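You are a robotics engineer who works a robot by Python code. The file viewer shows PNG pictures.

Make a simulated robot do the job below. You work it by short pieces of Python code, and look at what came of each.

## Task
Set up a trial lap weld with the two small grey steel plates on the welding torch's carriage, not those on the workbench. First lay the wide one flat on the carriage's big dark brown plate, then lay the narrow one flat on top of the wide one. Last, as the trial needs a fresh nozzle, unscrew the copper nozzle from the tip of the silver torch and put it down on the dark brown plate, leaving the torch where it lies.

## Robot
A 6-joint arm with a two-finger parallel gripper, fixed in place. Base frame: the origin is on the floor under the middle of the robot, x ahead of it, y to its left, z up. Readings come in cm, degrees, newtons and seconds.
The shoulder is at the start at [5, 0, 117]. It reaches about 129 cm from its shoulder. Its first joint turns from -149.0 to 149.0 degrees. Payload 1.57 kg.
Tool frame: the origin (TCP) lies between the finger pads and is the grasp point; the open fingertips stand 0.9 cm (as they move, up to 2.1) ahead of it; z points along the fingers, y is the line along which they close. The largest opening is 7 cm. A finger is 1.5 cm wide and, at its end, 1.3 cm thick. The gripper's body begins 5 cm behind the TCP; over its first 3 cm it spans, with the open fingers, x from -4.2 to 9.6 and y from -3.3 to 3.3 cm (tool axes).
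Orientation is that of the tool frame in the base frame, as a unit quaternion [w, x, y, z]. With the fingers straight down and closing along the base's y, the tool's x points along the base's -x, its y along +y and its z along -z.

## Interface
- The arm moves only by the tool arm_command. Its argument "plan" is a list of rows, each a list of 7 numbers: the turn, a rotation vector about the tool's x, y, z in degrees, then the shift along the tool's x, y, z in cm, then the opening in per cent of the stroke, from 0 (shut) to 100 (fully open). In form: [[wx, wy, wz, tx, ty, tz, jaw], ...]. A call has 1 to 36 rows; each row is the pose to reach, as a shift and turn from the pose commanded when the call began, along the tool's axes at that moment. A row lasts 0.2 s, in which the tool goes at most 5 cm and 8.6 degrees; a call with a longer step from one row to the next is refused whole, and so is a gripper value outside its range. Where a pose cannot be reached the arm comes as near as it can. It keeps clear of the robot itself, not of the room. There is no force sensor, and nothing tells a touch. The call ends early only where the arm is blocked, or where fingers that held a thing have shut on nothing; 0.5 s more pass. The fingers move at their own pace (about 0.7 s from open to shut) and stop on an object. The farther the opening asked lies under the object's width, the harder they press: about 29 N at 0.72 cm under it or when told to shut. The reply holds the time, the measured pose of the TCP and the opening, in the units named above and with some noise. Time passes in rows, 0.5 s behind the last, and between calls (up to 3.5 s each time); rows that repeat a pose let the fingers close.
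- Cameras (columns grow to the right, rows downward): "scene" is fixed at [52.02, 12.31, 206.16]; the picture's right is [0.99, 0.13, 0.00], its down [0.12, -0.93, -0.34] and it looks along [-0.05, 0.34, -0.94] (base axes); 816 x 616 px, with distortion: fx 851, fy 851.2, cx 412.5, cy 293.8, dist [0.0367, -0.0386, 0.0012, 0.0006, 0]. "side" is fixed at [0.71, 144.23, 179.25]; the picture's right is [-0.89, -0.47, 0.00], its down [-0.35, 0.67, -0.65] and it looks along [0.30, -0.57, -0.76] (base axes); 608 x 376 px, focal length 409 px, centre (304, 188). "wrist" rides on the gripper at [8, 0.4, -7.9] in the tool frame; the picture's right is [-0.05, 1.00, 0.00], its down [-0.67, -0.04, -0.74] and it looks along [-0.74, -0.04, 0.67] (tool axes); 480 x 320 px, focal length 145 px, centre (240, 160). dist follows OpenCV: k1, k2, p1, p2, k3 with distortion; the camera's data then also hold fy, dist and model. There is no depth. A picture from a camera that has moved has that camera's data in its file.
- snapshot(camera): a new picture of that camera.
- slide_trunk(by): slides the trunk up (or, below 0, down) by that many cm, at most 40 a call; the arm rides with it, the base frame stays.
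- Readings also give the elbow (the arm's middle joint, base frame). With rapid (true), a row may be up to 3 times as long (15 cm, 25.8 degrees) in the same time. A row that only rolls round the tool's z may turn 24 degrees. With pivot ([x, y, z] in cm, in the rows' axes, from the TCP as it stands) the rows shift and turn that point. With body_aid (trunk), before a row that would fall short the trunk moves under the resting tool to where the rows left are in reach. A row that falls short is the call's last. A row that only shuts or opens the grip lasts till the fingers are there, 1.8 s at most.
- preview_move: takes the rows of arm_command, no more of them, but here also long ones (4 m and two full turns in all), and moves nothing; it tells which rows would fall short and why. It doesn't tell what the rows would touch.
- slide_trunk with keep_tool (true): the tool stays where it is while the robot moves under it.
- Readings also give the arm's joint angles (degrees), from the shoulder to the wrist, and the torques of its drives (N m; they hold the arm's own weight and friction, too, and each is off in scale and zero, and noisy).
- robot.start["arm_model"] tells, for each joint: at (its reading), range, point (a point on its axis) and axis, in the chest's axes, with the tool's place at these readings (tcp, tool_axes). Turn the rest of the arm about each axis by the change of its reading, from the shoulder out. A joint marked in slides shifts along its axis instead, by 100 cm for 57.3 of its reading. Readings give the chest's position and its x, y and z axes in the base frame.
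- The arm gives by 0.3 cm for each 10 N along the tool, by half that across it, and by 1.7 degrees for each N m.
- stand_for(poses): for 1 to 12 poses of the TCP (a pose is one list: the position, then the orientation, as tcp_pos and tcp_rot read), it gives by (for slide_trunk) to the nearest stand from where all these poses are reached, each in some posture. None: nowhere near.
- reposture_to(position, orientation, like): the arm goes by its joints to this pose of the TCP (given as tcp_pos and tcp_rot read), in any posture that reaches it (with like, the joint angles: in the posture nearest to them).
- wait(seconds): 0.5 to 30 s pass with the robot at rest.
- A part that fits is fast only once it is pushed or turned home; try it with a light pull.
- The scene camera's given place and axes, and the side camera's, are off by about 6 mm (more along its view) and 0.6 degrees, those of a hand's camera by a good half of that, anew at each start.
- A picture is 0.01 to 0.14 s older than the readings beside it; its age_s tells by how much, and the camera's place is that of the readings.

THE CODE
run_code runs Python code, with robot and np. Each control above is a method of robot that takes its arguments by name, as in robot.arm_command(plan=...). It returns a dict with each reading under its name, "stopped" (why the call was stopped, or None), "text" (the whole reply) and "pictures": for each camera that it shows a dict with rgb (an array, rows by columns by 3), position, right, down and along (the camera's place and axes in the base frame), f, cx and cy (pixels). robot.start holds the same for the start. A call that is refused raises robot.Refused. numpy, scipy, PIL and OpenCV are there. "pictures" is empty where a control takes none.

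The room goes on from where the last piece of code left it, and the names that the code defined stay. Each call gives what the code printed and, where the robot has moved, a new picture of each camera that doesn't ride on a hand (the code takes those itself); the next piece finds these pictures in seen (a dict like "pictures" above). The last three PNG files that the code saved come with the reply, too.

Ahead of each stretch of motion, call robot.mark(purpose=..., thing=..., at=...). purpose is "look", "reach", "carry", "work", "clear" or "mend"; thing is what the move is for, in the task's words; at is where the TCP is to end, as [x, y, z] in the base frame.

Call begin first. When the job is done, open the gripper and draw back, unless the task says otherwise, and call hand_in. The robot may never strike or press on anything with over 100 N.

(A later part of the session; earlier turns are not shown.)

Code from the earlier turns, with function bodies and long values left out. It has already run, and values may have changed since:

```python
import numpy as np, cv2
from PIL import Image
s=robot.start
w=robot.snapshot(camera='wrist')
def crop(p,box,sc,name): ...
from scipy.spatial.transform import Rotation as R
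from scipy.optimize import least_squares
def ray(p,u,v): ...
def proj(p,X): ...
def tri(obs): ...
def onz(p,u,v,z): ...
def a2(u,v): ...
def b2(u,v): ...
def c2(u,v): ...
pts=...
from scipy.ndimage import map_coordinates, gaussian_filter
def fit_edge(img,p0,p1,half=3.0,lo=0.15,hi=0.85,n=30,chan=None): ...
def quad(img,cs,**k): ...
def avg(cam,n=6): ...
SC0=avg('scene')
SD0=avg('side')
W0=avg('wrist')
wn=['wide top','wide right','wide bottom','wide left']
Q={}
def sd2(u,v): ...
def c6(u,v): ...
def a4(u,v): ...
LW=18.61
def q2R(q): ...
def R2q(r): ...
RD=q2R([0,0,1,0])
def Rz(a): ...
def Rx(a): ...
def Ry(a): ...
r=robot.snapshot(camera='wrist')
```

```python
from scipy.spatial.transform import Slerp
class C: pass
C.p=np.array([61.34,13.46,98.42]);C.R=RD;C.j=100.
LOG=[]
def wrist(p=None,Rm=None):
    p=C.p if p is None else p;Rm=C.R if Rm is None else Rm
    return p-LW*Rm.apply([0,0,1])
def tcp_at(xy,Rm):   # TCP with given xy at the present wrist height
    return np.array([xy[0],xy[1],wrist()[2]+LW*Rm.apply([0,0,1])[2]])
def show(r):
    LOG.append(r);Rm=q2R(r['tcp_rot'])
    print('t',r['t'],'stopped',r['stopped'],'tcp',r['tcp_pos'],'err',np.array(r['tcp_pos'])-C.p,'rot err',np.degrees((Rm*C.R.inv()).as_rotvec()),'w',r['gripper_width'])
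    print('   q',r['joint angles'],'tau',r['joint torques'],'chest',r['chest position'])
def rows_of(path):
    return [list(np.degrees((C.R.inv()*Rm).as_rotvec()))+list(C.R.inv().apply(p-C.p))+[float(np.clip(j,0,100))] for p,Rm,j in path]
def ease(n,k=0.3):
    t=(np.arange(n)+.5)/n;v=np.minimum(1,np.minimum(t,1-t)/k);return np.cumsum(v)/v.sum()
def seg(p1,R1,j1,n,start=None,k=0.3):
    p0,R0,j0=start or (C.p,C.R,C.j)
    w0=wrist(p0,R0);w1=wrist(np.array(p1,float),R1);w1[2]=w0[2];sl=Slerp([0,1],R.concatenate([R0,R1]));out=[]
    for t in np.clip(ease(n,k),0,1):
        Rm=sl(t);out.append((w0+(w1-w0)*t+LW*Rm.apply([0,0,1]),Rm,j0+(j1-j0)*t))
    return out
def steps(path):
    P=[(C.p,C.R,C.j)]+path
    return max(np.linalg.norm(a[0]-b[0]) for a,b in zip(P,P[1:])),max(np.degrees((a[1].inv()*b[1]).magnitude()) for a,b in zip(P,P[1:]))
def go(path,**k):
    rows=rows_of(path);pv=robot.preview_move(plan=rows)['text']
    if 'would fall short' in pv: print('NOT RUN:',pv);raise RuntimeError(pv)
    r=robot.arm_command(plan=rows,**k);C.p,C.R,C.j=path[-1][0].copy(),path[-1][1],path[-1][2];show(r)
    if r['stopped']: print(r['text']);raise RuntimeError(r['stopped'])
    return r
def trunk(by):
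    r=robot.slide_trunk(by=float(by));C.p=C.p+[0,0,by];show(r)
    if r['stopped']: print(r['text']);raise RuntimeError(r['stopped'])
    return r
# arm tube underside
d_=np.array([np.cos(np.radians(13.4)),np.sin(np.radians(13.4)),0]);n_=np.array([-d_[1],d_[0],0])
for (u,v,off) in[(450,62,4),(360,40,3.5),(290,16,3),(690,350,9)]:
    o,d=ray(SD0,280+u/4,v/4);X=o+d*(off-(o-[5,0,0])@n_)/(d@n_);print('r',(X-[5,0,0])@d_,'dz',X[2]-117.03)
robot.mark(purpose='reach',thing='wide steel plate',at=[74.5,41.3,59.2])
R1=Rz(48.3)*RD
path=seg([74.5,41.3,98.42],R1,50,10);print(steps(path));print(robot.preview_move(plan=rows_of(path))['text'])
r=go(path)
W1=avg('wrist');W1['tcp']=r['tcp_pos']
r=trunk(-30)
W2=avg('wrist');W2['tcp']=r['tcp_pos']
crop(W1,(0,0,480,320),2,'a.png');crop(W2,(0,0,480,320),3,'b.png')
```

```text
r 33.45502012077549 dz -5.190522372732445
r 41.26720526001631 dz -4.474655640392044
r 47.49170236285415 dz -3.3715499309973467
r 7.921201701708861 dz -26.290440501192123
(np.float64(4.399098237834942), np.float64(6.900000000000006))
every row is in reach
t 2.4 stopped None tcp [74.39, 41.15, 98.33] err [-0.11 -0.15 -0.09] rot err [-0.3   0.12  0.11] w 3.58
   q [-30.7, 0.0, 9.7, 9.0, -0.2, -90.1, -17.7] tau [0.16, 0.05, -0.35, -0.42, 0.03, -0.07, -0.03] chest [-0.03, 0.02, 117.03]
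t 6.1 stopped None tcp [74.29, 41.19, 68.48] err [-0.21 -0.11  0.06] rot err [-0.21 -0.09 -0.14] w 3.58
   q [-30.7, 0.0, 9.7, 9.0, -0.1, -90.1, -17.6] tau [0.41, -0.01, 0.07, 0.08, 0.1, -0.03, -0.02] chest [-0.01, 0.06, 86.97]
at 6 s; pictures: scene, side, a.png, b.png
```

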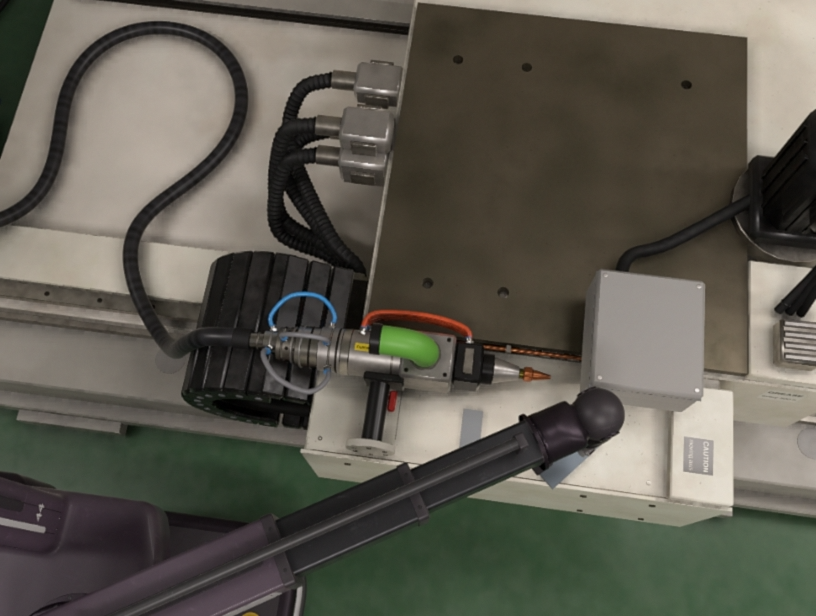

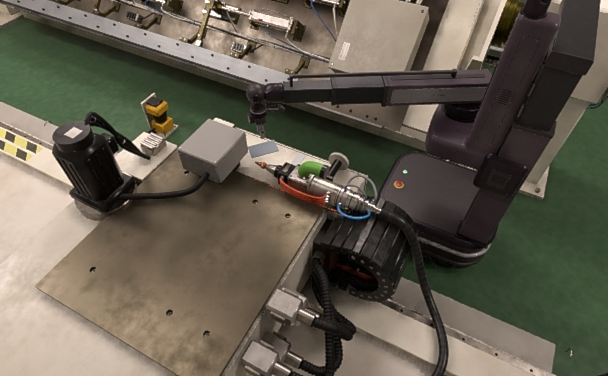

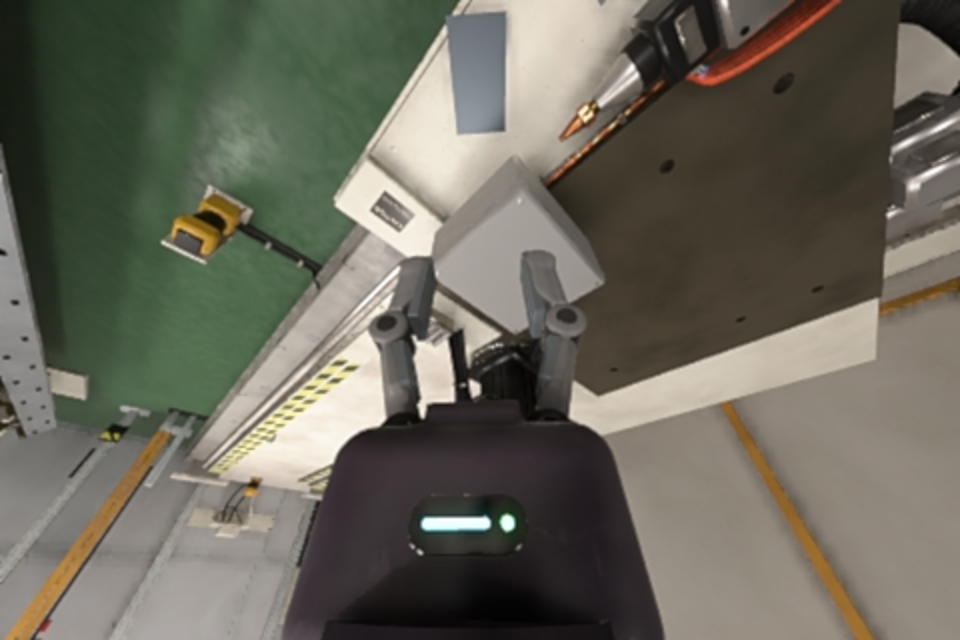

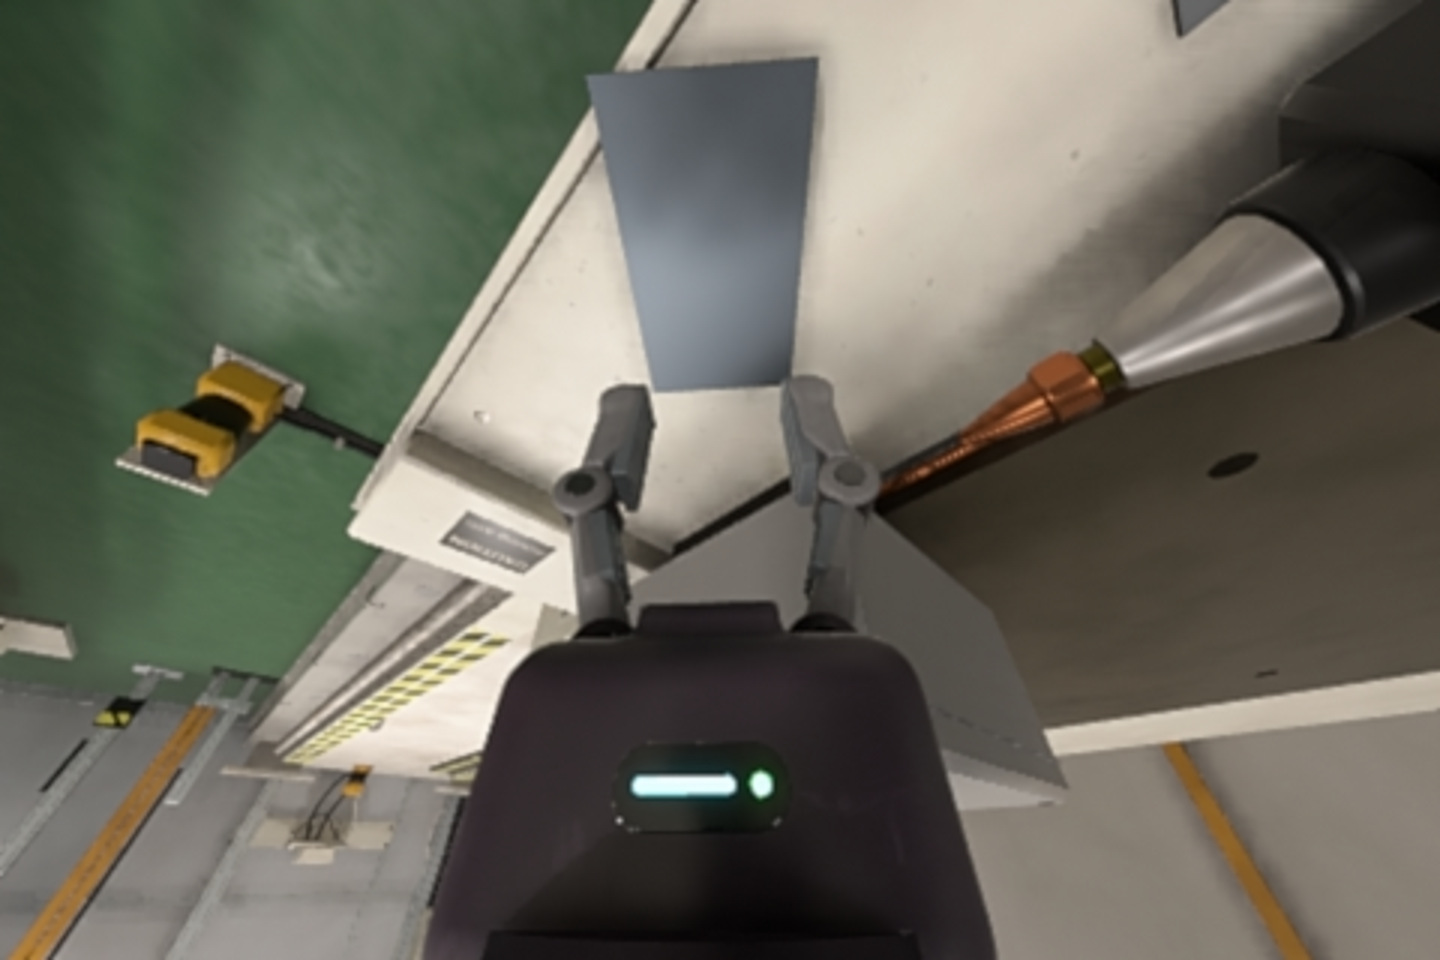

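```python
XW=np.array([[75.4,47.7,57.3],[80.7,43.1,57.3],[72.7,34.05,57.3],[67.5,38.7,57.3]])
Q['w1','wide']=quad(W1['rgb'],np.array([(505,131),(457,134),(446,15),(506,12)])/2-.25,half=2.5,lo=.2,hi=.8)
Q['w2','wide']=quad(W2['rgb'],np.array([(791,384),(654,391),(586,75),(818,57)])/3-.33,half=2.5,lo=.3,hi=.85)
for nm,p in[('w1',W1),('w2',W2)]:
    X=np.array([onz(p,*q,57.3) for q in Q[nm,'wide']]);print(nm,Q[nm,'wide'],X,np.linalg.norm(X-np.roll(X,-1,0),axis=1))
for i in range(4): print(*tri([(W0,*Q['w0','wide'][i]),(W1,*Q['w1','wide'][i]),(W2,*Q['w2','wide'][i])]))
def corr(p,e):
    M=np.c_[p['right'],p['down'],p['along']];q=dict(p)
    q['position']=p['position']+M@e[:3];M2=M@R.from_rotvec(np.radians(e[3:6])).as_matrix()
    q['right'],q['down'],q['along']=M2.T;return q
# is the camera pose noisy between snapshots?
for _ in range(3):
    p=robot.snapshot(camera='wrist')['pictures']['wrist'];print(p['position'],np.array(p['along'])*100)
crop(W2,(190,105,300,215),9,'a.png')
crop(W2,(300,90,400,165),12,'b.png')
crop(W2,(170,0,290,70),10,'c.png')
```

```text
w1 [[252.15  65.24]
 [228.07  67.07]
 [222.24   7.35]
 [252.64   5.03]] [[75.48 47.1  57.3 ]
 [80.85 42.45 57.3 ]
 [72.73 33.37 57.3 ]
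 [67.45 38.08 57.3 ]] [ 7.1  12.18  7.07 12.08]
w2 [[263.05 127.91]
 [217.29 130.66]
 [194.82  23.82]
 [272.66  18.5 ]] [[75.73 47.68 57.3 ]
 [81.31 42.92 57.3 ]
 [72.94 33.46 57.3 ]
 [67.38 38.45 57.3 ]] [ 7.34 12.63  7.47 12.45]
[75.19 47.12 58.01] [array([-1. ,  1.5]), array([ 0.9, -0. ]), array([ 1. , -1.5])]
[80.28 42.43 58.38] [array([-0.7,  1.7]), array([ 1. , -0.5]), array([ 1. , -1.4])]
[72.49 33.58 57.98] [array([-1. ,  1.7]), array([ 1.1, -0. ]), array([ 2.2, -2.5])]
[67.27 38.34 57.67] [array([-1.2,  1.3]), array([1.4, 0.4]), array([ 0.8, -2. ])]
[68.67 35.4  76.45] [ 52.42  52.78 -66.83]
[68.67 35.4  76.45] [ 52.42  52.78 -66.83]
[68.67 35.4  76.45] [ 52.42  52.78 -66.83]
at 6 s; pictures: a.png, b.png, c.png
```

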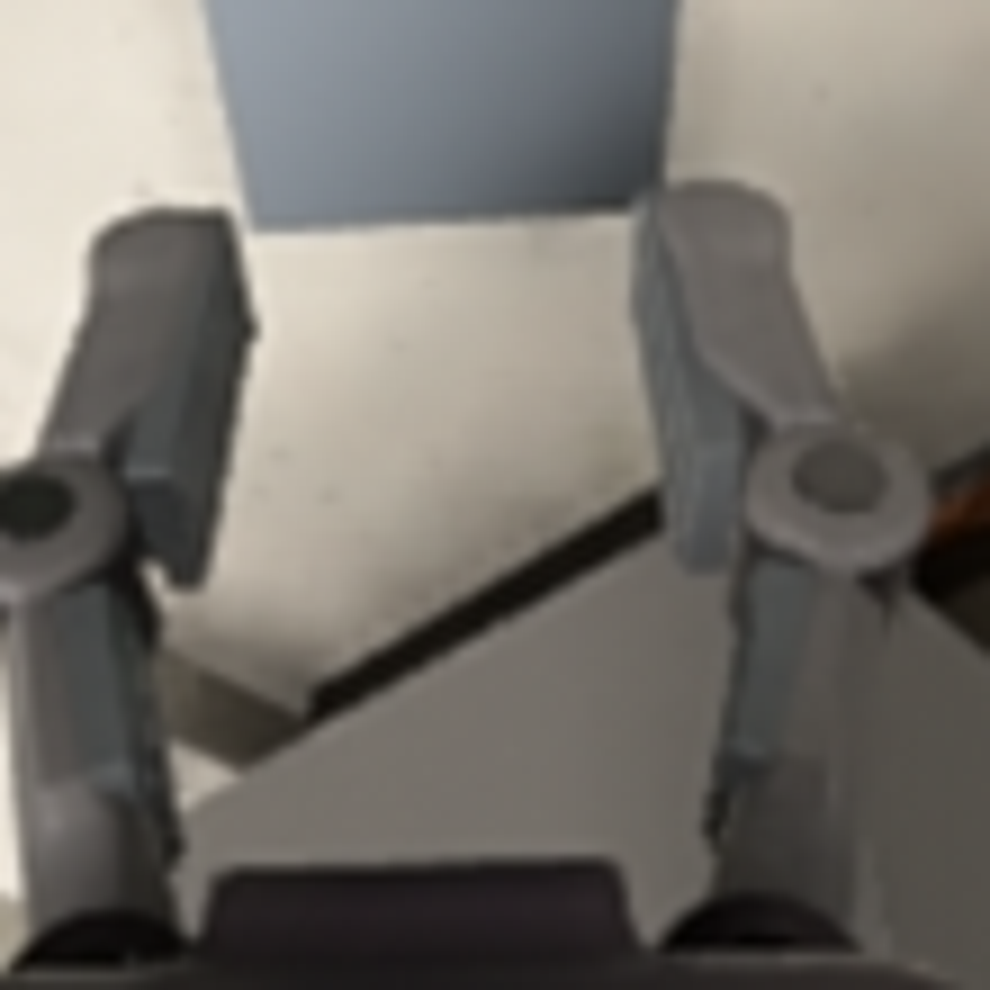

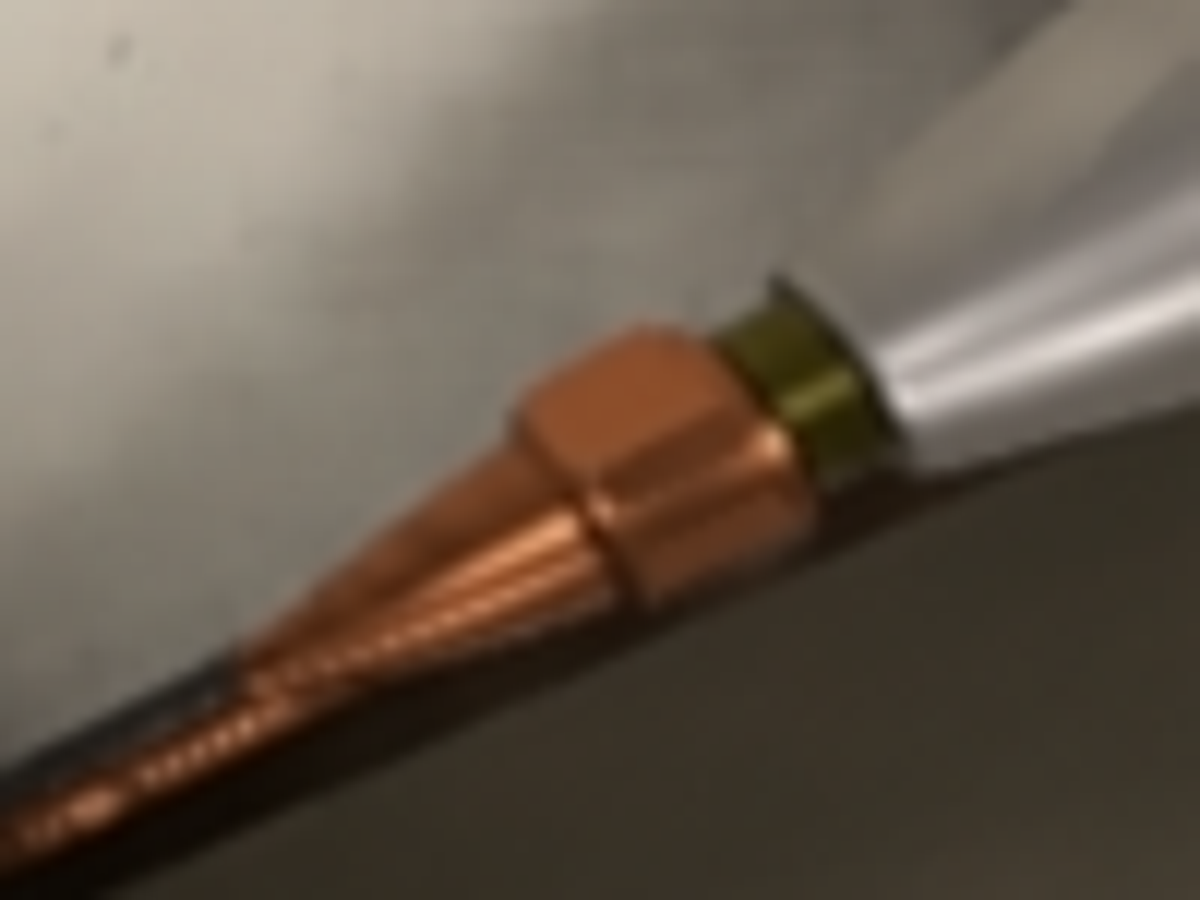

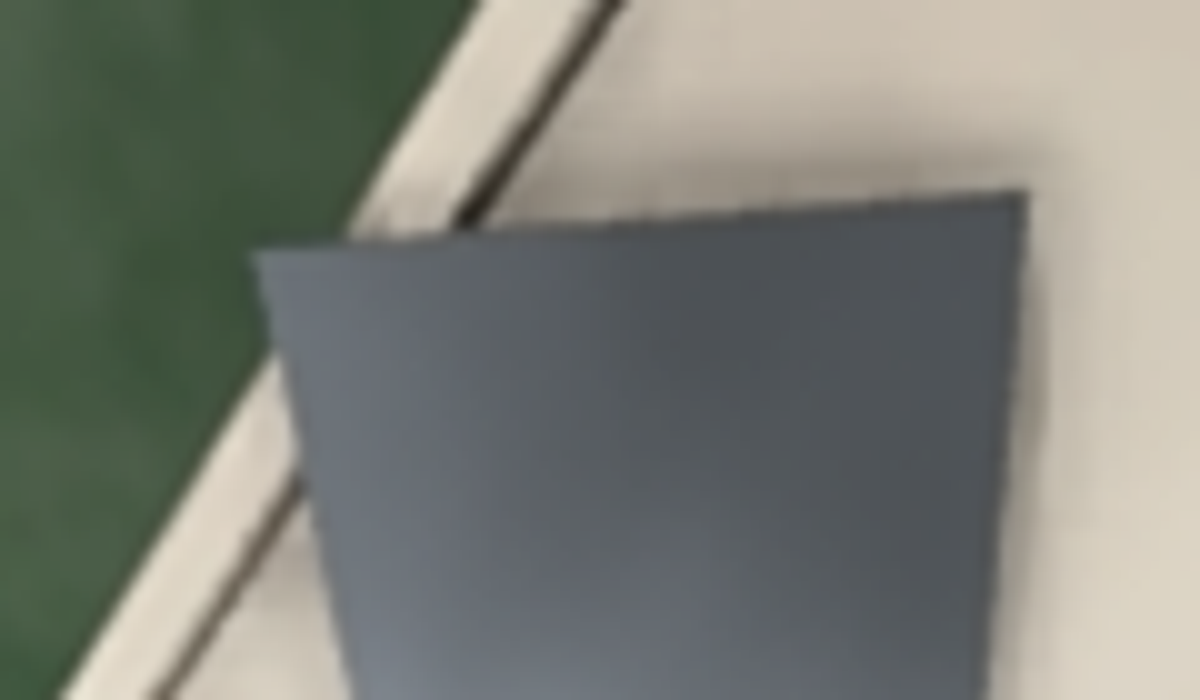

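```python
VIEW={'sc':SC0,'sd':SD0,'w0':W0,'w1':W1,'w2':W2}
def blob(p,u,v,rad=4):
    g=p['rgb'].astype(float).mean(2)
    for _ in range(3):
        u0,v0=int(round(u)),int(round(v));a=g[v0-rad:v0+rad+1,u0-rad:u0+rad+1]
        bg=np.median(np.r_[a[0],a[-1],a[:,0],a[:,-1]]);m=np.clip((bg-a)/(bg-a.min())-.25,0,.35);yy,xx=np.mgrid[-rad:rad+1,-rad:rad+1]
        u,v=u0+(m*xx).sum()/m.sum(),v0+(m*yy).sum()/m.sum()
    return u,v
OBS=[]
for nm in('sc','w0','w1','w2'):
    for i in range(4):OBS.append((nm,('wide',i),*Q[nm,'wide'][i],.35))
for i,k in enumerate(wn):OBS.append(('sd',('wide',i),*pts[k][1][1:],.6))
for nm in('sc','w0'):
    for i in range(4):OBS.append((nm,('nar',i),*Q[nm,'nar'][i],.35))
OBS.append(('w2',('nar',1),1181/3-.33,38/3-.33,.8))
for k,l in {'h1':[('sc',503,292,8),('sd',254.6,201.3,5),('w0',470,23,9),('w1',333,83,6),('w2',410.7,154.7,12)],
 'h2':[('sc',428,283,8),('sd',287.4,215.1,5),('w1',391.5,41.5,8)],
 'h3':[('sc',686,85,8),('sd',92.3,269.3,6),('w1',307,184.5,4)],'h4':[('sc',527,67,8),('sd',169.3,312.3,6),('w1',370.3,159.5,4)],'h5':[('sc',458,59.5,8),('sd',206.8,333.3,6),('w1',408.5,144,4)]}.items():
    for nm,u,v,rad in l:OBS.append((nm,k,*blob(VIEW[nm],u,v,rad),.5))
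OBS+=[('sc','tip',*a2(755,384)[1:],.7),('sd','tip',*b2(331,374)[1:],.7),('w0','tip',*c6(613,458)[1:],.7),('w1','tip',561/2-.25,139/2-.25,.7),('w2','tip',300+243/12-.46,90+678/12-.46,1.)]
RECT={'wide':[74,40.6,57.8,48.3,12,7],'nar':[57.8,41,57.8,90,10.2,3.5]}
PT={'h1':[61,68,59.2],'h2':[47.5,68,59.2],'h3':[93.7,117,59],'h4':[61.5,117,59],'h5':[47.5,117,59],'tip':[70.6,52.7,61.7]}
def rc(r,i):
    a=np.radians(r[3]);e=np.array([np.cos(a),np.sin(a),0]);n=np.array([-e[1],e[0],0]);sx,sy=[(1,1),(1,-1),(-1,-1),(-1,1)][i]
    return np.array(r[:3])+e*sx*r[4]/2+n*sy*r[5]/2
# nominal wrist camera in the tool frame
Rm=q2R(LOG[-1]['tcp_rot']);WT=dict(W2);WT['position']=Rm.inv().apply(W2['position']-np.array(LOG[-1]['tcp_pos']))
for k in('right','down','along'):WT[k]=Rm.inv().apply(W2[k])
print({k:WT[k] for k in('position','right','down','along')})
FING=[((130+200/6-.42,110+395/6-.42),(130+1115/6-.42,110+367/6-.42)),((190+28/9-.44,105+505/9-.44),(190+842/9-.44,105+475/9-.44))]
def BA(verbose=True):
    wv=[k for k in VIEW if k[0]=='w'];names=['he','sc','sd']+wv
    x0=np.r_[np.zeros(6*len(names)),np.concatenate([RECT[k] for k in RECT]),np.concatenate([PT[k] for k in PT]),[.8,4.7,-2.3,3,-1.3]]
    def un(x):
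        E={k:x[6*i:6*i+6] for i,k in enumerate(names)};o=6*len(names)
        Rr={k:x[o+6*i:o+6*i+6] for i,k in enumerate(RECT)};o+=6*len(RECT)
        P={k:x[o+3*i:o+3*i+3] for i,k in enumerate(PT)}
        V={k:(corr(corr(VIEW[k],E['he']),E[k]) if k[0]=='w' else corr(VIEW[k],E[k])) for k in VIEW}
        return E,Rr,P,V,x[-5:]
    def res(x):
        E,Rr,P,V,F=un(x);o=[]
        for nm,k,u,v,sg in OBS:o+=list((proj(V[nm],rc(Rr[k[0]],k[1]) if isinstance(k,tuple) else P[k])-[u,v])/sg)
        o+=list(E['he']/[.3,.3,.4,.35,.35,.35])+list(E['sc']/[.6,.6,.9,.6,.6,.6])+list(E['sd']/[.6,.6,.9,.6,.6,.6])
        for k in wv:o+=list(E[k]/[.05,.05,.05,.12,.12,.12])
        wt=corr(WT,E['he'])
        for (l,r_),(y,z) in zip(FING,[F[1:3],F[3:5]]):o+=list((proj(wt,[F[0],-y,z])-l)/.5)+list((proj(wt,[F[0],y,z])-r_)/.5)
        o+=[(F[0]-.8)/.1,(F[1]-F[3]-(6.97-3.56)/2)/.04]
        o+=[(P[k][2]-P['h1'][2])/.05 for k in('h2','h3','h4','h5')]+[(Rr['wide'][2]-Rr['nar'][2])/.05]
        for k in Rr:
            for b in('wide','nar'):
                if k!=b and k.startswith(b):
                    o+=list((Rr[k][4:]-Rr[b][4:])/.02)
                    if k.endswith('L'):o.append((Rr[k][2]-Rr[b][2])/.01)
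        return np.array(o)
    S=least_squares(res,x0,loss='soft_l1',f_scale=2);sd=np.sqrt(np.diag(np.linalg.inv(S.jac.T@S.jac)))
    E,Rr,P,V,F=un(S.x);Es,Rs,Ps,_,_=un(sd)
    if verbose:
        print('rms',np.sqrt(np.mean(S.fun**2)),'F',F)
        for k in('he','sc','sd'):print(k,E[k],Es[k])
        for k in Rr:print(k,Rr[k],Rs[k])
        for k in P:print(k,P[k],Ps[k])
        for i,ob in enumerate(OBS):
            if np.abs(S.fun[2*i:2*i+2]).max()>2:print('  out',ob[:2],S.fun[2*i:2*i+2])
    return E,Rr,P,V
E,Rr,P,V=BA()
wt=corr(WT,E['he'])
def onx(p,u,v,x):
    o,d=ray(p,u,v);return o+d*(x-o[0])/d[0]
for nm,q in [('open L',(130+350/6-.42,110+163/6-.42)),('open R',(130+960/6-.42,110+135/6-.42)),('half L',(190+190/9-.44,105+207/9-.44)),('half R',(190+700/9-.44,105+180/9-.44)),('pad heel L',(190+165/9-.44,105+475/9-.44))]:print(nm,onx(wt,*q,.75),onx(WT,*q,.75))
```

```text
{'position': array([ 8.08,  0.3 , -7.96]), 'right': array([-0.05,  1.  , -0.  ]), 'down': array([-0.67, -0.04, -0.74]), 'along': array([-0.74, -0.04,  0.67])}
rms 0.5066491754178419 F [ 0.77  4.68 -2.76  3.   -1.61]
he [ 0.21  0.13  0.05 -0.49  0.03  0.26] [0.04 0.25 0.26 0.16 0.19 0.14]
sc [-0.26  0.1   0.37  0.11 -0.02  0.01] [0.51 0.5  0.43 0.19 0.2  0.21]
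sd [ 0.28  0.05  0.29  0.18  0.14 -0.03] [0.52 0.52 0.61 0.19 0.19 0.25]
wide [74.07 40.79 58.4  48.1  11.95  7.  ] [0.13 0.13 0.36 0.23 0.06 0.04]
nar [57.94 40.84 58.39 90.04 10.11  3.52] [0.12 0.12 0.36 0.29 0.06 0.04]
h1 [60.92 67.94 60.1 ] [0.13 0.19 0.37]
h2 [47.07 67.87 60.11] [0.15 0.18 0.37]
h3 [ 92.88 116.59  60.1 ] [0.29 0.36 0.37]
h4 [ 60.98 116.58  60.1 ] [0.27 0.32 0.37]
h5 [ 47.06 116.57  60.11] [0.27 0.32 0.37]
tip [70.36 52.45 62.53] [0.14 0.18 0.39]
open L [ 0.75 -3.97  0.99] [ 0.75 -4.31  1.36]
open R [0.75 4.02 0.99] [0.75 3.91 1.42]
half L [ 0.75 -2.28  2.07] [ 0.75 -2.59  2.49]
half R [0.75 2.45 2.11] [0.75 2.29 2.57]
pad heel L [ 0.75 -2.04 -1.33] [ 0.75 -2.31 -1.03]
at 6 s; pictures: none, as the robot has not moved
```

```python
robot.mark(purpose='reach',thing='wide steel plate',at=[74.4,41.2,60.2])
r=trunk(61.1-C.p[2])
W3=avg('wrist');W3['tcp']=r['tcp_pos'];VIEW['w3']=W3
def overlay(p,polys,box,sc,name):
    from PIL import ImageDraw
    im=Image.fromarray(p['rgb']).crop(box);im=im.resize((im.width*sc,im.height*sc),Image.BICUBIC);d=ImageDraw.Draw(im)
    for poly in polys:
        uv=[tuple((proj(p,X)-box[:2]+.5)*sc-.5) for X in poly]
        if len(uv)==1:d.ellipse([uv[0][0]-3,uv[0][1]-3,uv[0][0]+3,uv[0][1]+3],outline=(0,255,255))
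        else:d.line(uv+uv[:1],fill=(255,0,0),width=1)
    im.save(name)
overlay(corr(W3,E['he']),[[rc(Rr['wide'],i) for i in range(4)],[P['tip']]],(0,0,480,320),3,'a.png')
```

```text
t 7.6 stopped None tcp [74.2, 41.14, 61.21] err [-0.3  -0.16  0.11] rot err [-0.21 -0.09 -0.14] w 3.58
   q [-30.7, 0.0, 9.7, 9.0, -0.1, -90.1, -17.6] tau [-0.09, 0.03, -0.35, -0.26, -0.03, -0.03, -0.01] chest [0.04, -0.07, 79.66]
at 8 s; pictures: scene, side, a.png
```

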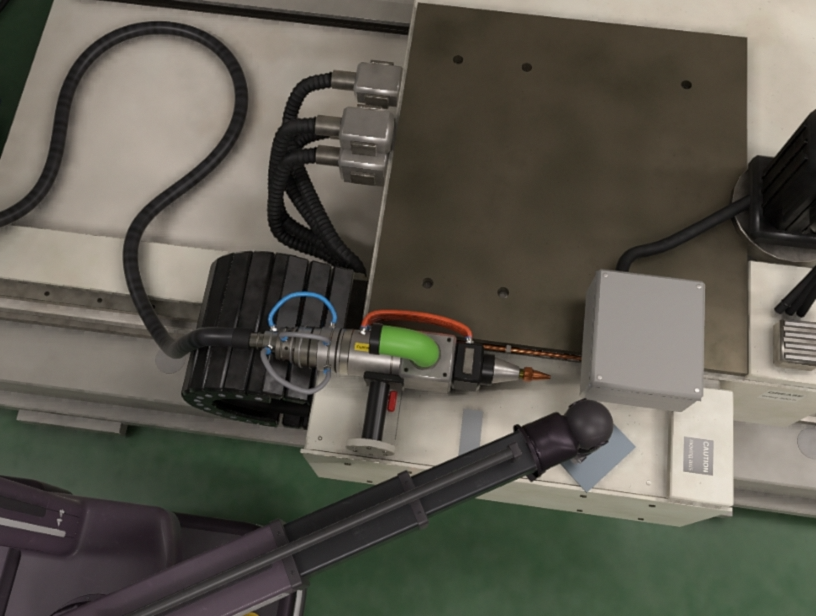

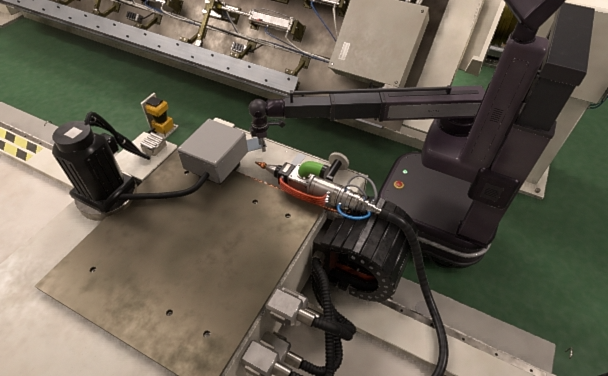

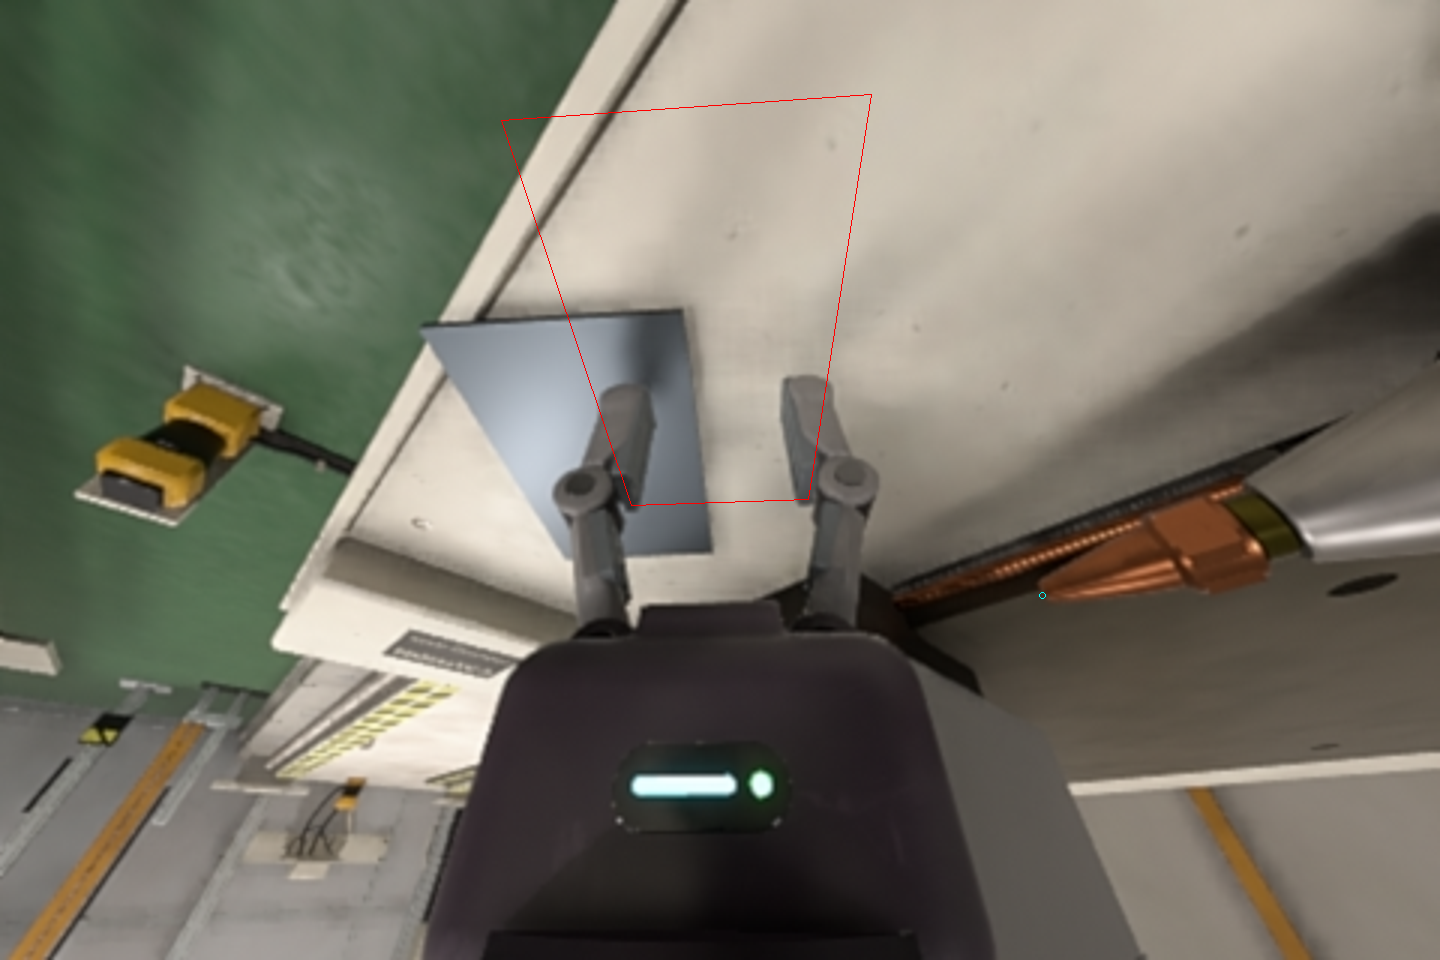

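```python
W3b=avg('wrist');print('change since last picture',np.abs(W3b['rgb'].astype(float)-W3['rgb']).mean())
SC3=avg('scene');SD3=avg('side')
c3=corr(W3,E['he'])
cs=np.array([(712,551),(567,560),(420,328),(683,312)])/3-.33
X=np.array([onz(c3,*q,58.4) for q in cs]);print(X,np.linalg.norm(X-np.roll(X,-1,0),axis=1),X.mean(0))
print('edge',[onz(c3,u/3-.33,v/3-.33,58.2) for u,v in[(617,0),(500,215),(400,390),(282,603)]])
print('seam',[onz(c3,u/3-.33,v/3-.33,58.2) for u,v in[(686,0),(540,225),(400,450)]])
crop(W3b,(130,85,270,200),9,'a.png');crop(SC3,(440,320,720,520),4,'b.png');crop(SD3,(200,80,400,220),6,'c.png')
```

```text
change since last picture 0.8870442708333334
[[80.77 47.48 58.4 ]
 [86.11 43.22 58.4 ]
 [78.4  34.36 58.4 ]
 [73.13 39.01 58.4 ]] [ 6.83 11.74  7.02 11.41] [79.6  41.02 58.4 ]
edge [array([69.86, 34.64, 58.2 ]), array([74.39, 34.67, 58.2 ]), array([81.21, 34.61, 58.2 ]), array([101.55,  34.57,  58.2 ])]
seam [array([69.03, 35.46, 58.2 ]), array([73.95, 35.4 , 58.2 ]), array([84.02, 35.42, 58.2 ])]
at 8 s; pictures: a.png, b.png, c.png
```

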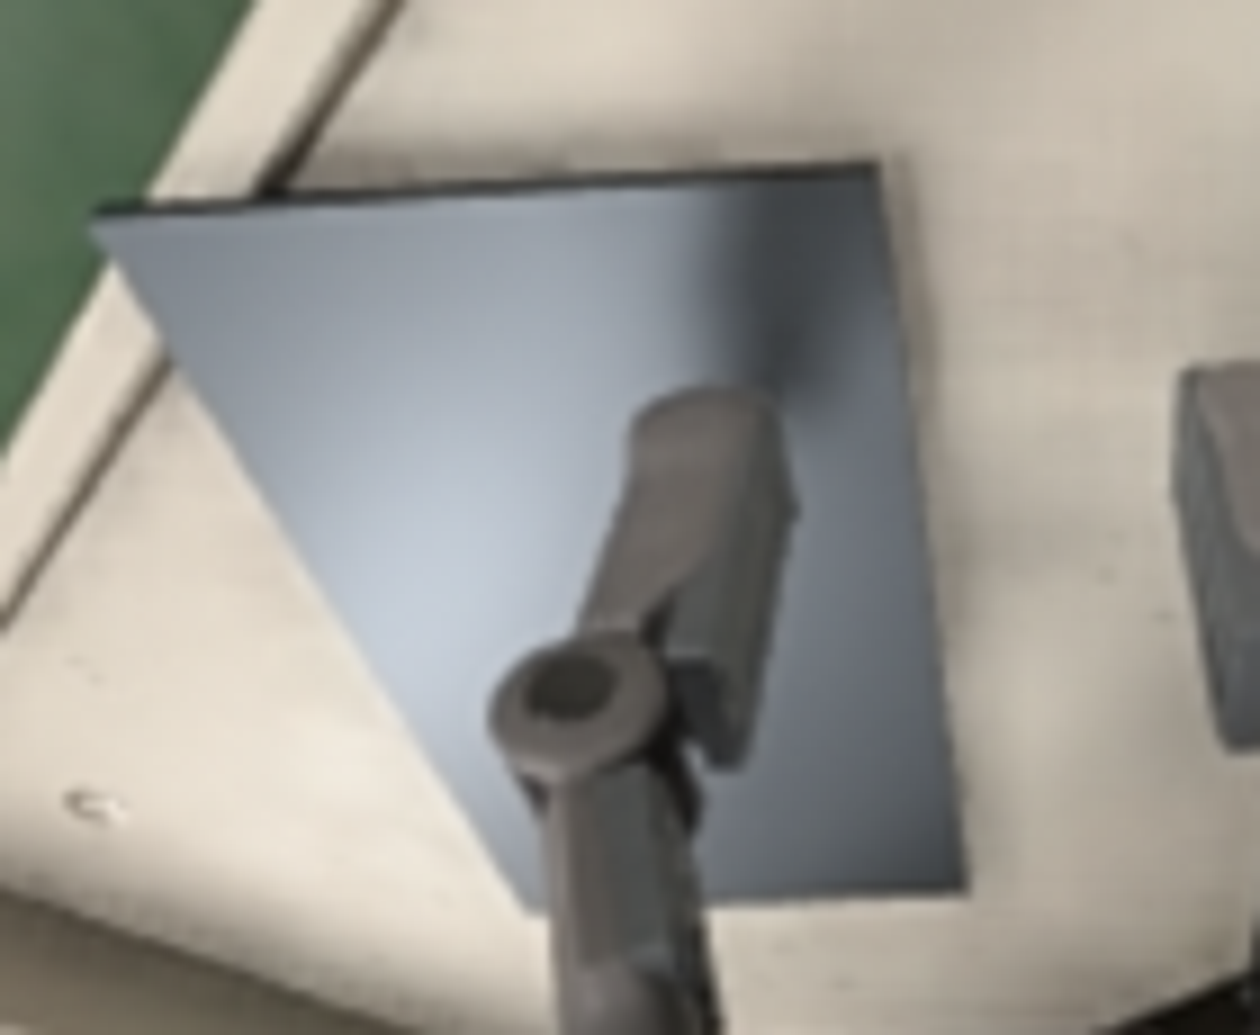

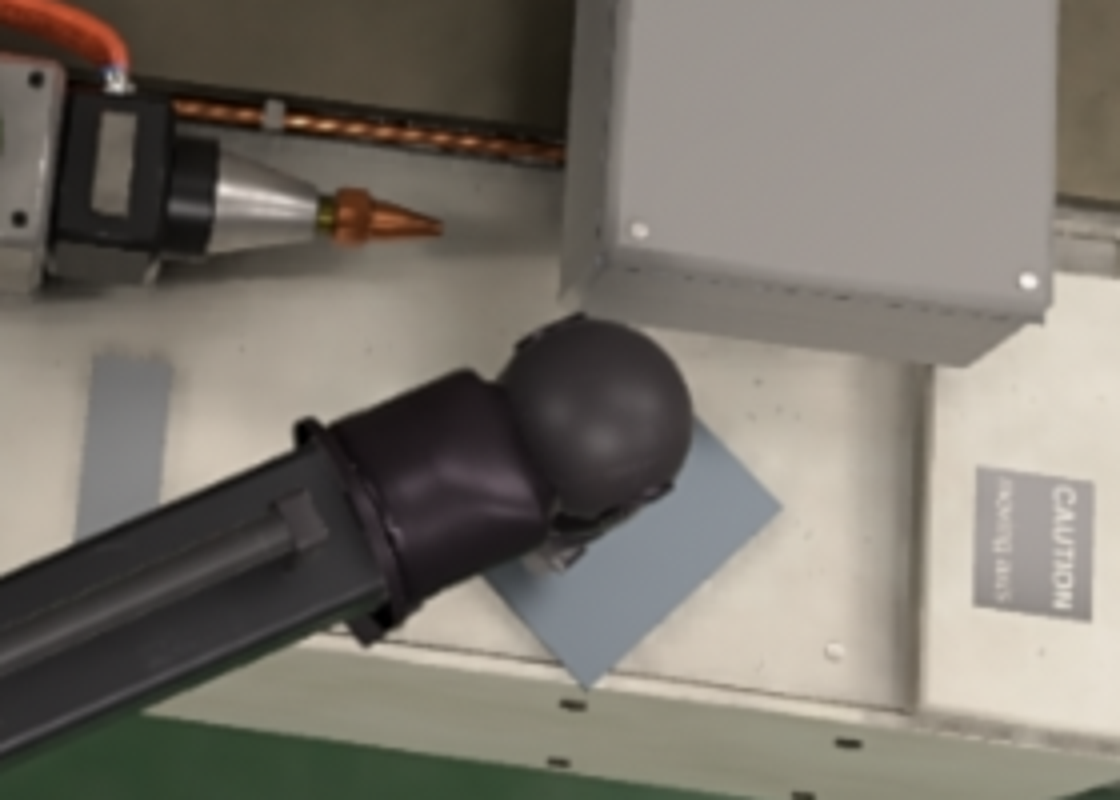

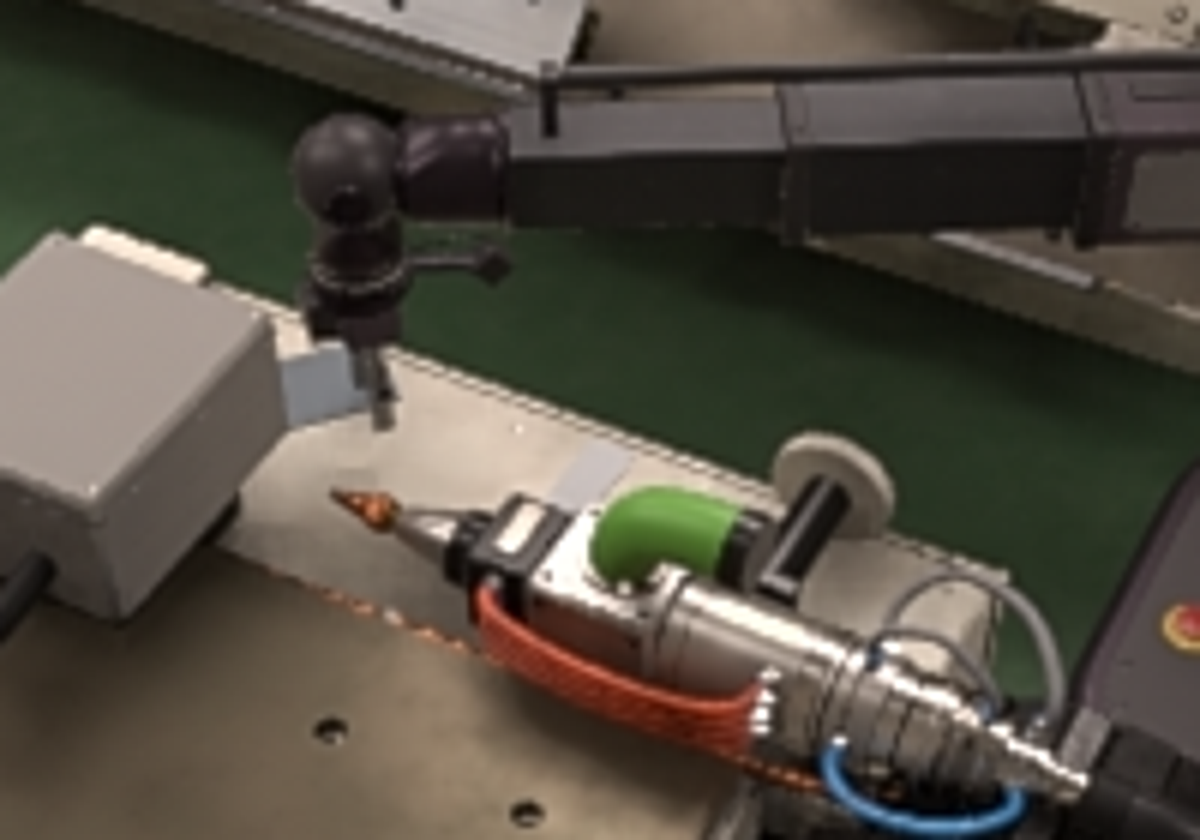

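```python
def z9(u,v):return (130+(u+.5)/9-.5,85+(v+.5)/9-.5)
RECT['wide2L']=[79.7,41,58.3,48,12,7]
for i,q in enumerate([(971,891),(527,913),(88,226),(879,177)]):OBS.append(('w3',('wide2L',i),*z9(*q),.4))
OBS+=[('sc',('wide2L',1),440+783/4-.38,320+508/4-.38,.5),('sc',('wide2L',2),440+585/4-.38,320+691/4-.38,.5)]
OBS+=[('w3','tip',1040/3-.33,590/3-.33,1.),('w3','h1',1363/3-.33,585/3-.33,.6)]
for k,a,b in[('s1',(1075,154),(1242,231)),('s2',(860,232),(916,328)),('s3',(932,284),(1004,386)),('s4',(1098,207),None)]:
    if b is None:continue
    ua=blob(W2,a[0]/3-.33,a[1]/3-.33,3);ub=blob(W3,b[0]/3-.33,b[1]/3-.33,4)
    PT[k]=list(tri([(W2,*ua),(W3,*ub)])[0]);OBS+=[('w2',k,*ua,.3),('w3',k,*ub,.3)]
E,Rr,P,V=BA()
wt=corr(WT,E['he'])
for nm,q in [('open L',(130+350/6-.42,110+163/6-.42)),('open R',(130+960/6-.42,110+135/6-.42)),('half L',(190+190/9-.44,105+207/9-.44)),('half R',(190+700/9-.44,105+180/9-.44))]:print(nm,onx(wt,*q,.75))
# plate thickness from the dark near edge
zt=Rr['wide'][2];A=onz(V['w3'],*z9(500,201),zt);o,d=ray(V['w3'],*z9(500,180));e=np.array([np.cos(np.radians(48.5)),np.sin(np.radians(48.5)),0]);print('edge bottom',o+d*((A-o)@e)/(d@e),A)
for nm,l in[('w3',[(617,0),(500,215),(400,390),(282,603)]),('w2',[(654,0),(540,190),(440,355),(353,503)])]:print('edge',[onz(V[nm],u/3-.33,v/3-.33,zt-.25) for u,v in l])
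```

```text
rms 0.5785958383376566 F [ 0.77  4.68 -2.74  3.   -1.59]
he [ 0.19  0.09  0.07 -0.65  0.14  0.25] [0.04 0.24 0.26 0.14 0.18 0.14]
sc [-0.25  0.08  0.2   0.12 -0.04 -0.11] [0.51 0.5  0.42 0.18 0.19 0.2 ]
sd [ 0.36  0.05  0.09  0.16  0.12 -0.14] [0.53 0.52 0.57 0.19 0.19 0.24]
wide [74.08 40.86 58.34 48.19 11.94  7.02] [0.12 0.13 0.34 0.23 0.05 0.04]
nar [57.95 40.88 58.33 90.16 10.12  3.52] [0.12 0.11 0.34 0.29 0.05 0.04]
wide2L [79.85 41.16 58.34 48.34 11.93  7.03] [0.14 0.14 0.34 0.28 0.05 0.04]
h1 [60.86 68.01 60.08] [0.12 0.18 0.34]
h2 [47.02 67.92 60.08] [0.14 0.17 0.35]
h3 [ 92.76 116.81  60.08] [0.28 0.34 0.35]
h4 [ 60.83 116.73  60.08] [0.26 0.3  0.35]
h5 [ 46.89 116.7   60.09] [0.26 0.3  0.35]
tip [70.38 52.57 62.39] [0.12 0.17 0.35]
s1 [62.53 47.21 57.89] [0.13 0.18 0.37]
s2 [69.17 44.11 57.88] [0.11 0.18 0.4 ]
s3 [68.12 47.9  57.91] [0.11 0.21 0.38]
  out ('w3', ('wide2L', 0)) [0.23 2.92]
open L [ 0.75 -3.96  0.99]
open R [0.75 4.01 1.  ]
half L [ 0.75 -2.28  2.06]
half R [0.75 2.45 2.11]
edge bottom [75.85 36.79 57.96] [75.78 36.85 58.34]
edge [array([69.93, 34.64, 58.09]), array([74.51, 34.67, 58.09]), array([81.41, 34.61, 58.09]), array([102.16,  34.57,  58.09])]
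edge [array([70.09, 34.57, 58.09]), array([76.66, 34.56, 58.09]), array([86.35, 34.52, 58.09]), array([102.41,  34.57,  58.09])]
at 8 s; pictures: none, as the robot has not moved
```

```python
robot.mark(purpose='reach',thing='wide steel plate',at=[80.2,41.5,60.1])
r=go(seg([80.25,41.55,C.p[2]],C.R,50,4))
W4=avg('wrist',3)
overlay(corr(W4,E['he']),[[rc(Rr['wide2L'],i) for i in range(4)]],(120,0,360,220),4,'a.png')
q4=quad(W4['rgb'],[proj(corr(W4,E['he']),rc(Rr['wide2L'],i)) for i in range(4)],half=4,lo=.15,hi=.85)
g=W4['rgb'].astype(float)
def bluish(p,X):
    u,v=proj(corr(p,E['he']),X).round().astype(int);c=p['rgb'][v,u].astype(float);return c[2]-c[0]
ctr=Rr['wide2L'][:3];chk=[bluish(W4,ctr+.8*(rc(Rr['wide2L'],i)-ctr)) for i in(2,3)];print(chk)
if min(chk)>0:
    r=trunk(-1.0)
    W5=avg('wrist',3)
    overlay(corr(W5,E['he']),[[rc(Rr['wide2L'],i) for i in range(4)]],(120,0,360,220),4,'b.png')
```

```text
t 9.0 stopped None tcp [80.12, 41.36, 61.03] err [-0.13 -0.19 -0.07] rot err [-0.21 -0.09 -0.14] w 3.58
   q [-28.9, 0.0, 11.2, 10.5, -0.1, -90.1, -19.4] tau [-0.48, 0.06, 0.15, 0.2, -0.06, 0.04, 0.02] chest [0.04, -0.07, 79.61]
[np.float64(13.0), np.float64(8.0)]
t 10.0 stopped None tcp [80.05, 41.34, 60.37] err [-0.2  -0.21  0.27] rot err [-0.43 -0.44  0.11] w 3.66
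   q [-29.0, 0.0, 11.2, 10.5, -0.4, -90.0, -19.4] tau [-0.61, 0.07, -2.0, -2.49, 0.22, -0.85, 0.02] chest [-0.29, -0.08, 78.77]
at 10 s; pictures: scene, side, a.png, b.png
```

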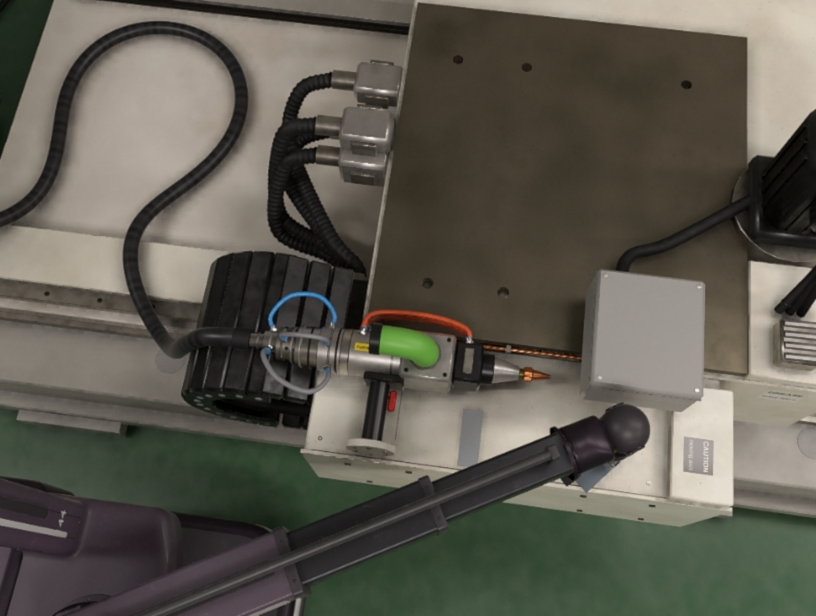

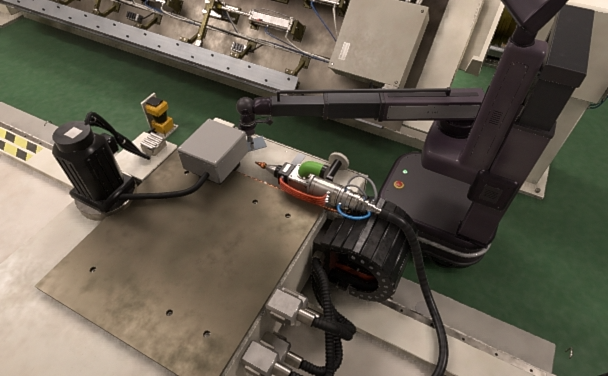

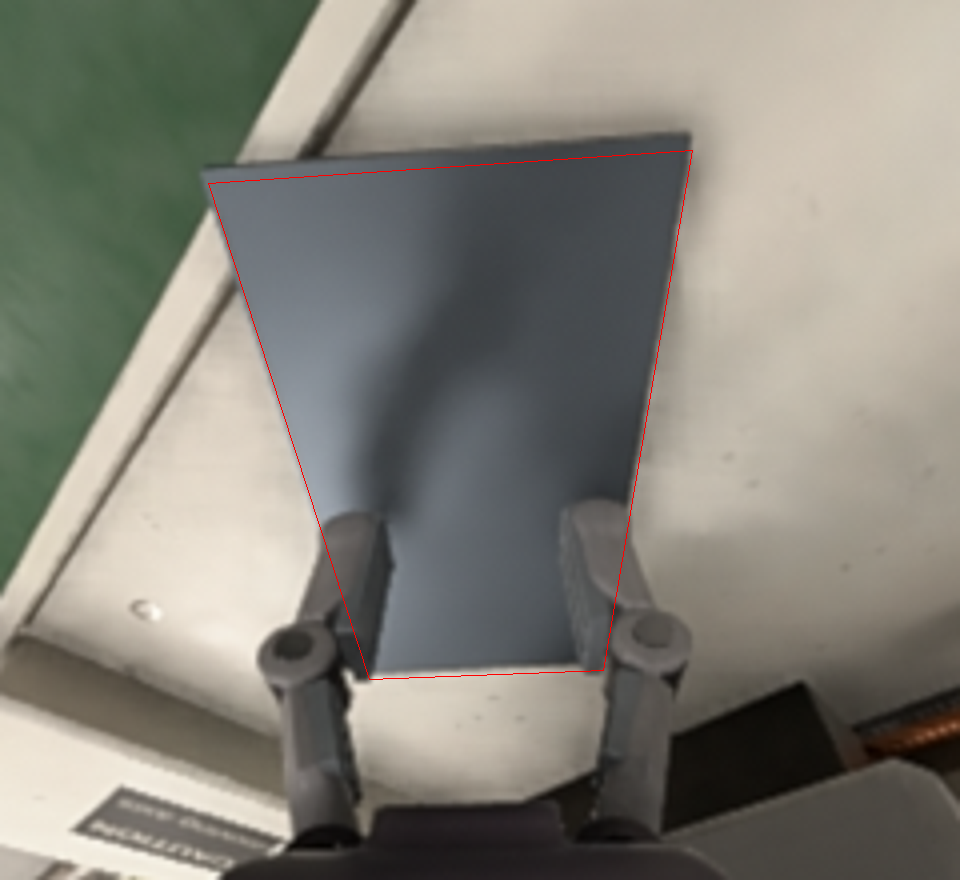

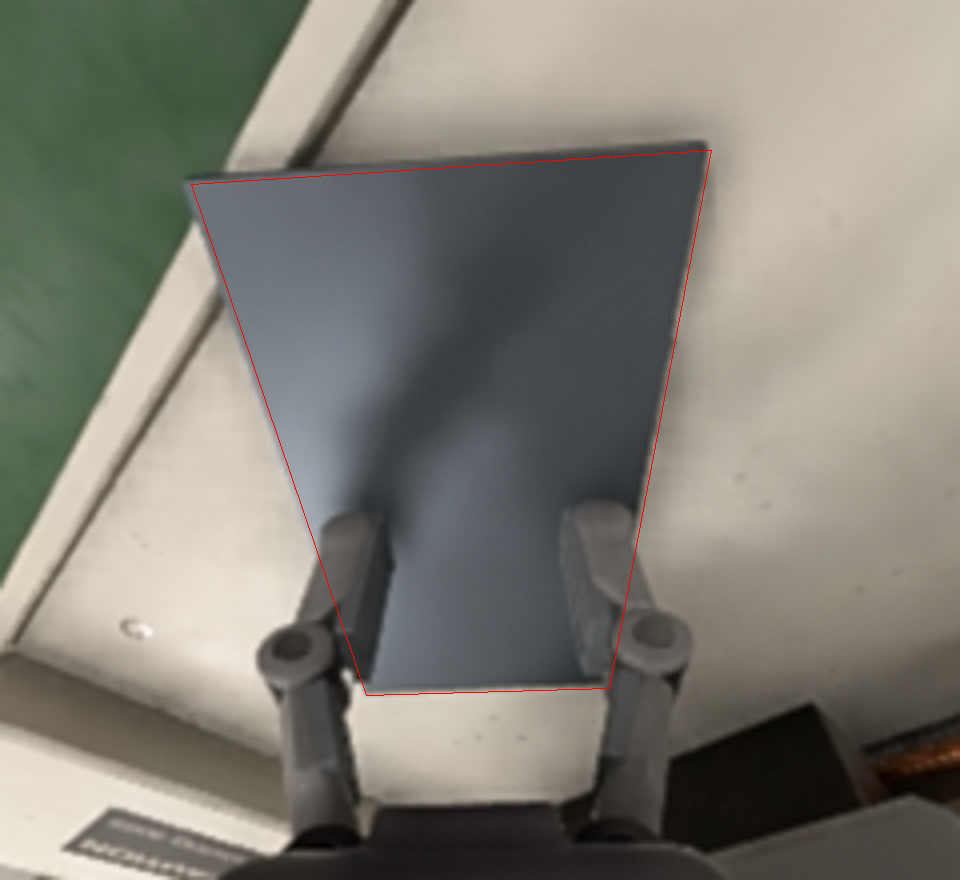

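```python
robot.mark(purpose='work',thing='wide steel plate',at=[79.0,37.3,60.3])
r=go(seg([79.0,37.3,C.p[2]],Rz(90)*RD,50,10))
W6=avg('wrist',4)
overlay(corr(W6,E['he']),[[rc([79,36.8,58.34,90,12,7],i) for i in range(4)],[[60,34.6,58.05],[95,34.6,58.05]]],(100,0,380,220),4,'a.png')
```

```text
t 12.3 stopped None tcp [78.79, 37.49, 60.33] err [-0.21  0.19  0.23] rot err [ 0.41 -0.08 -0.16] w 3.72
   q [-26.8, 0.0, 10.3, 9.6, 0.4, -89.9, -63.0] tau [4.9, 0.02, -2.94, -3.57, -1.74, -1.41, -0.15] chest [-0.29, -0.06, 78.75]
at 12 s; pictures: scene, side, a.png
```

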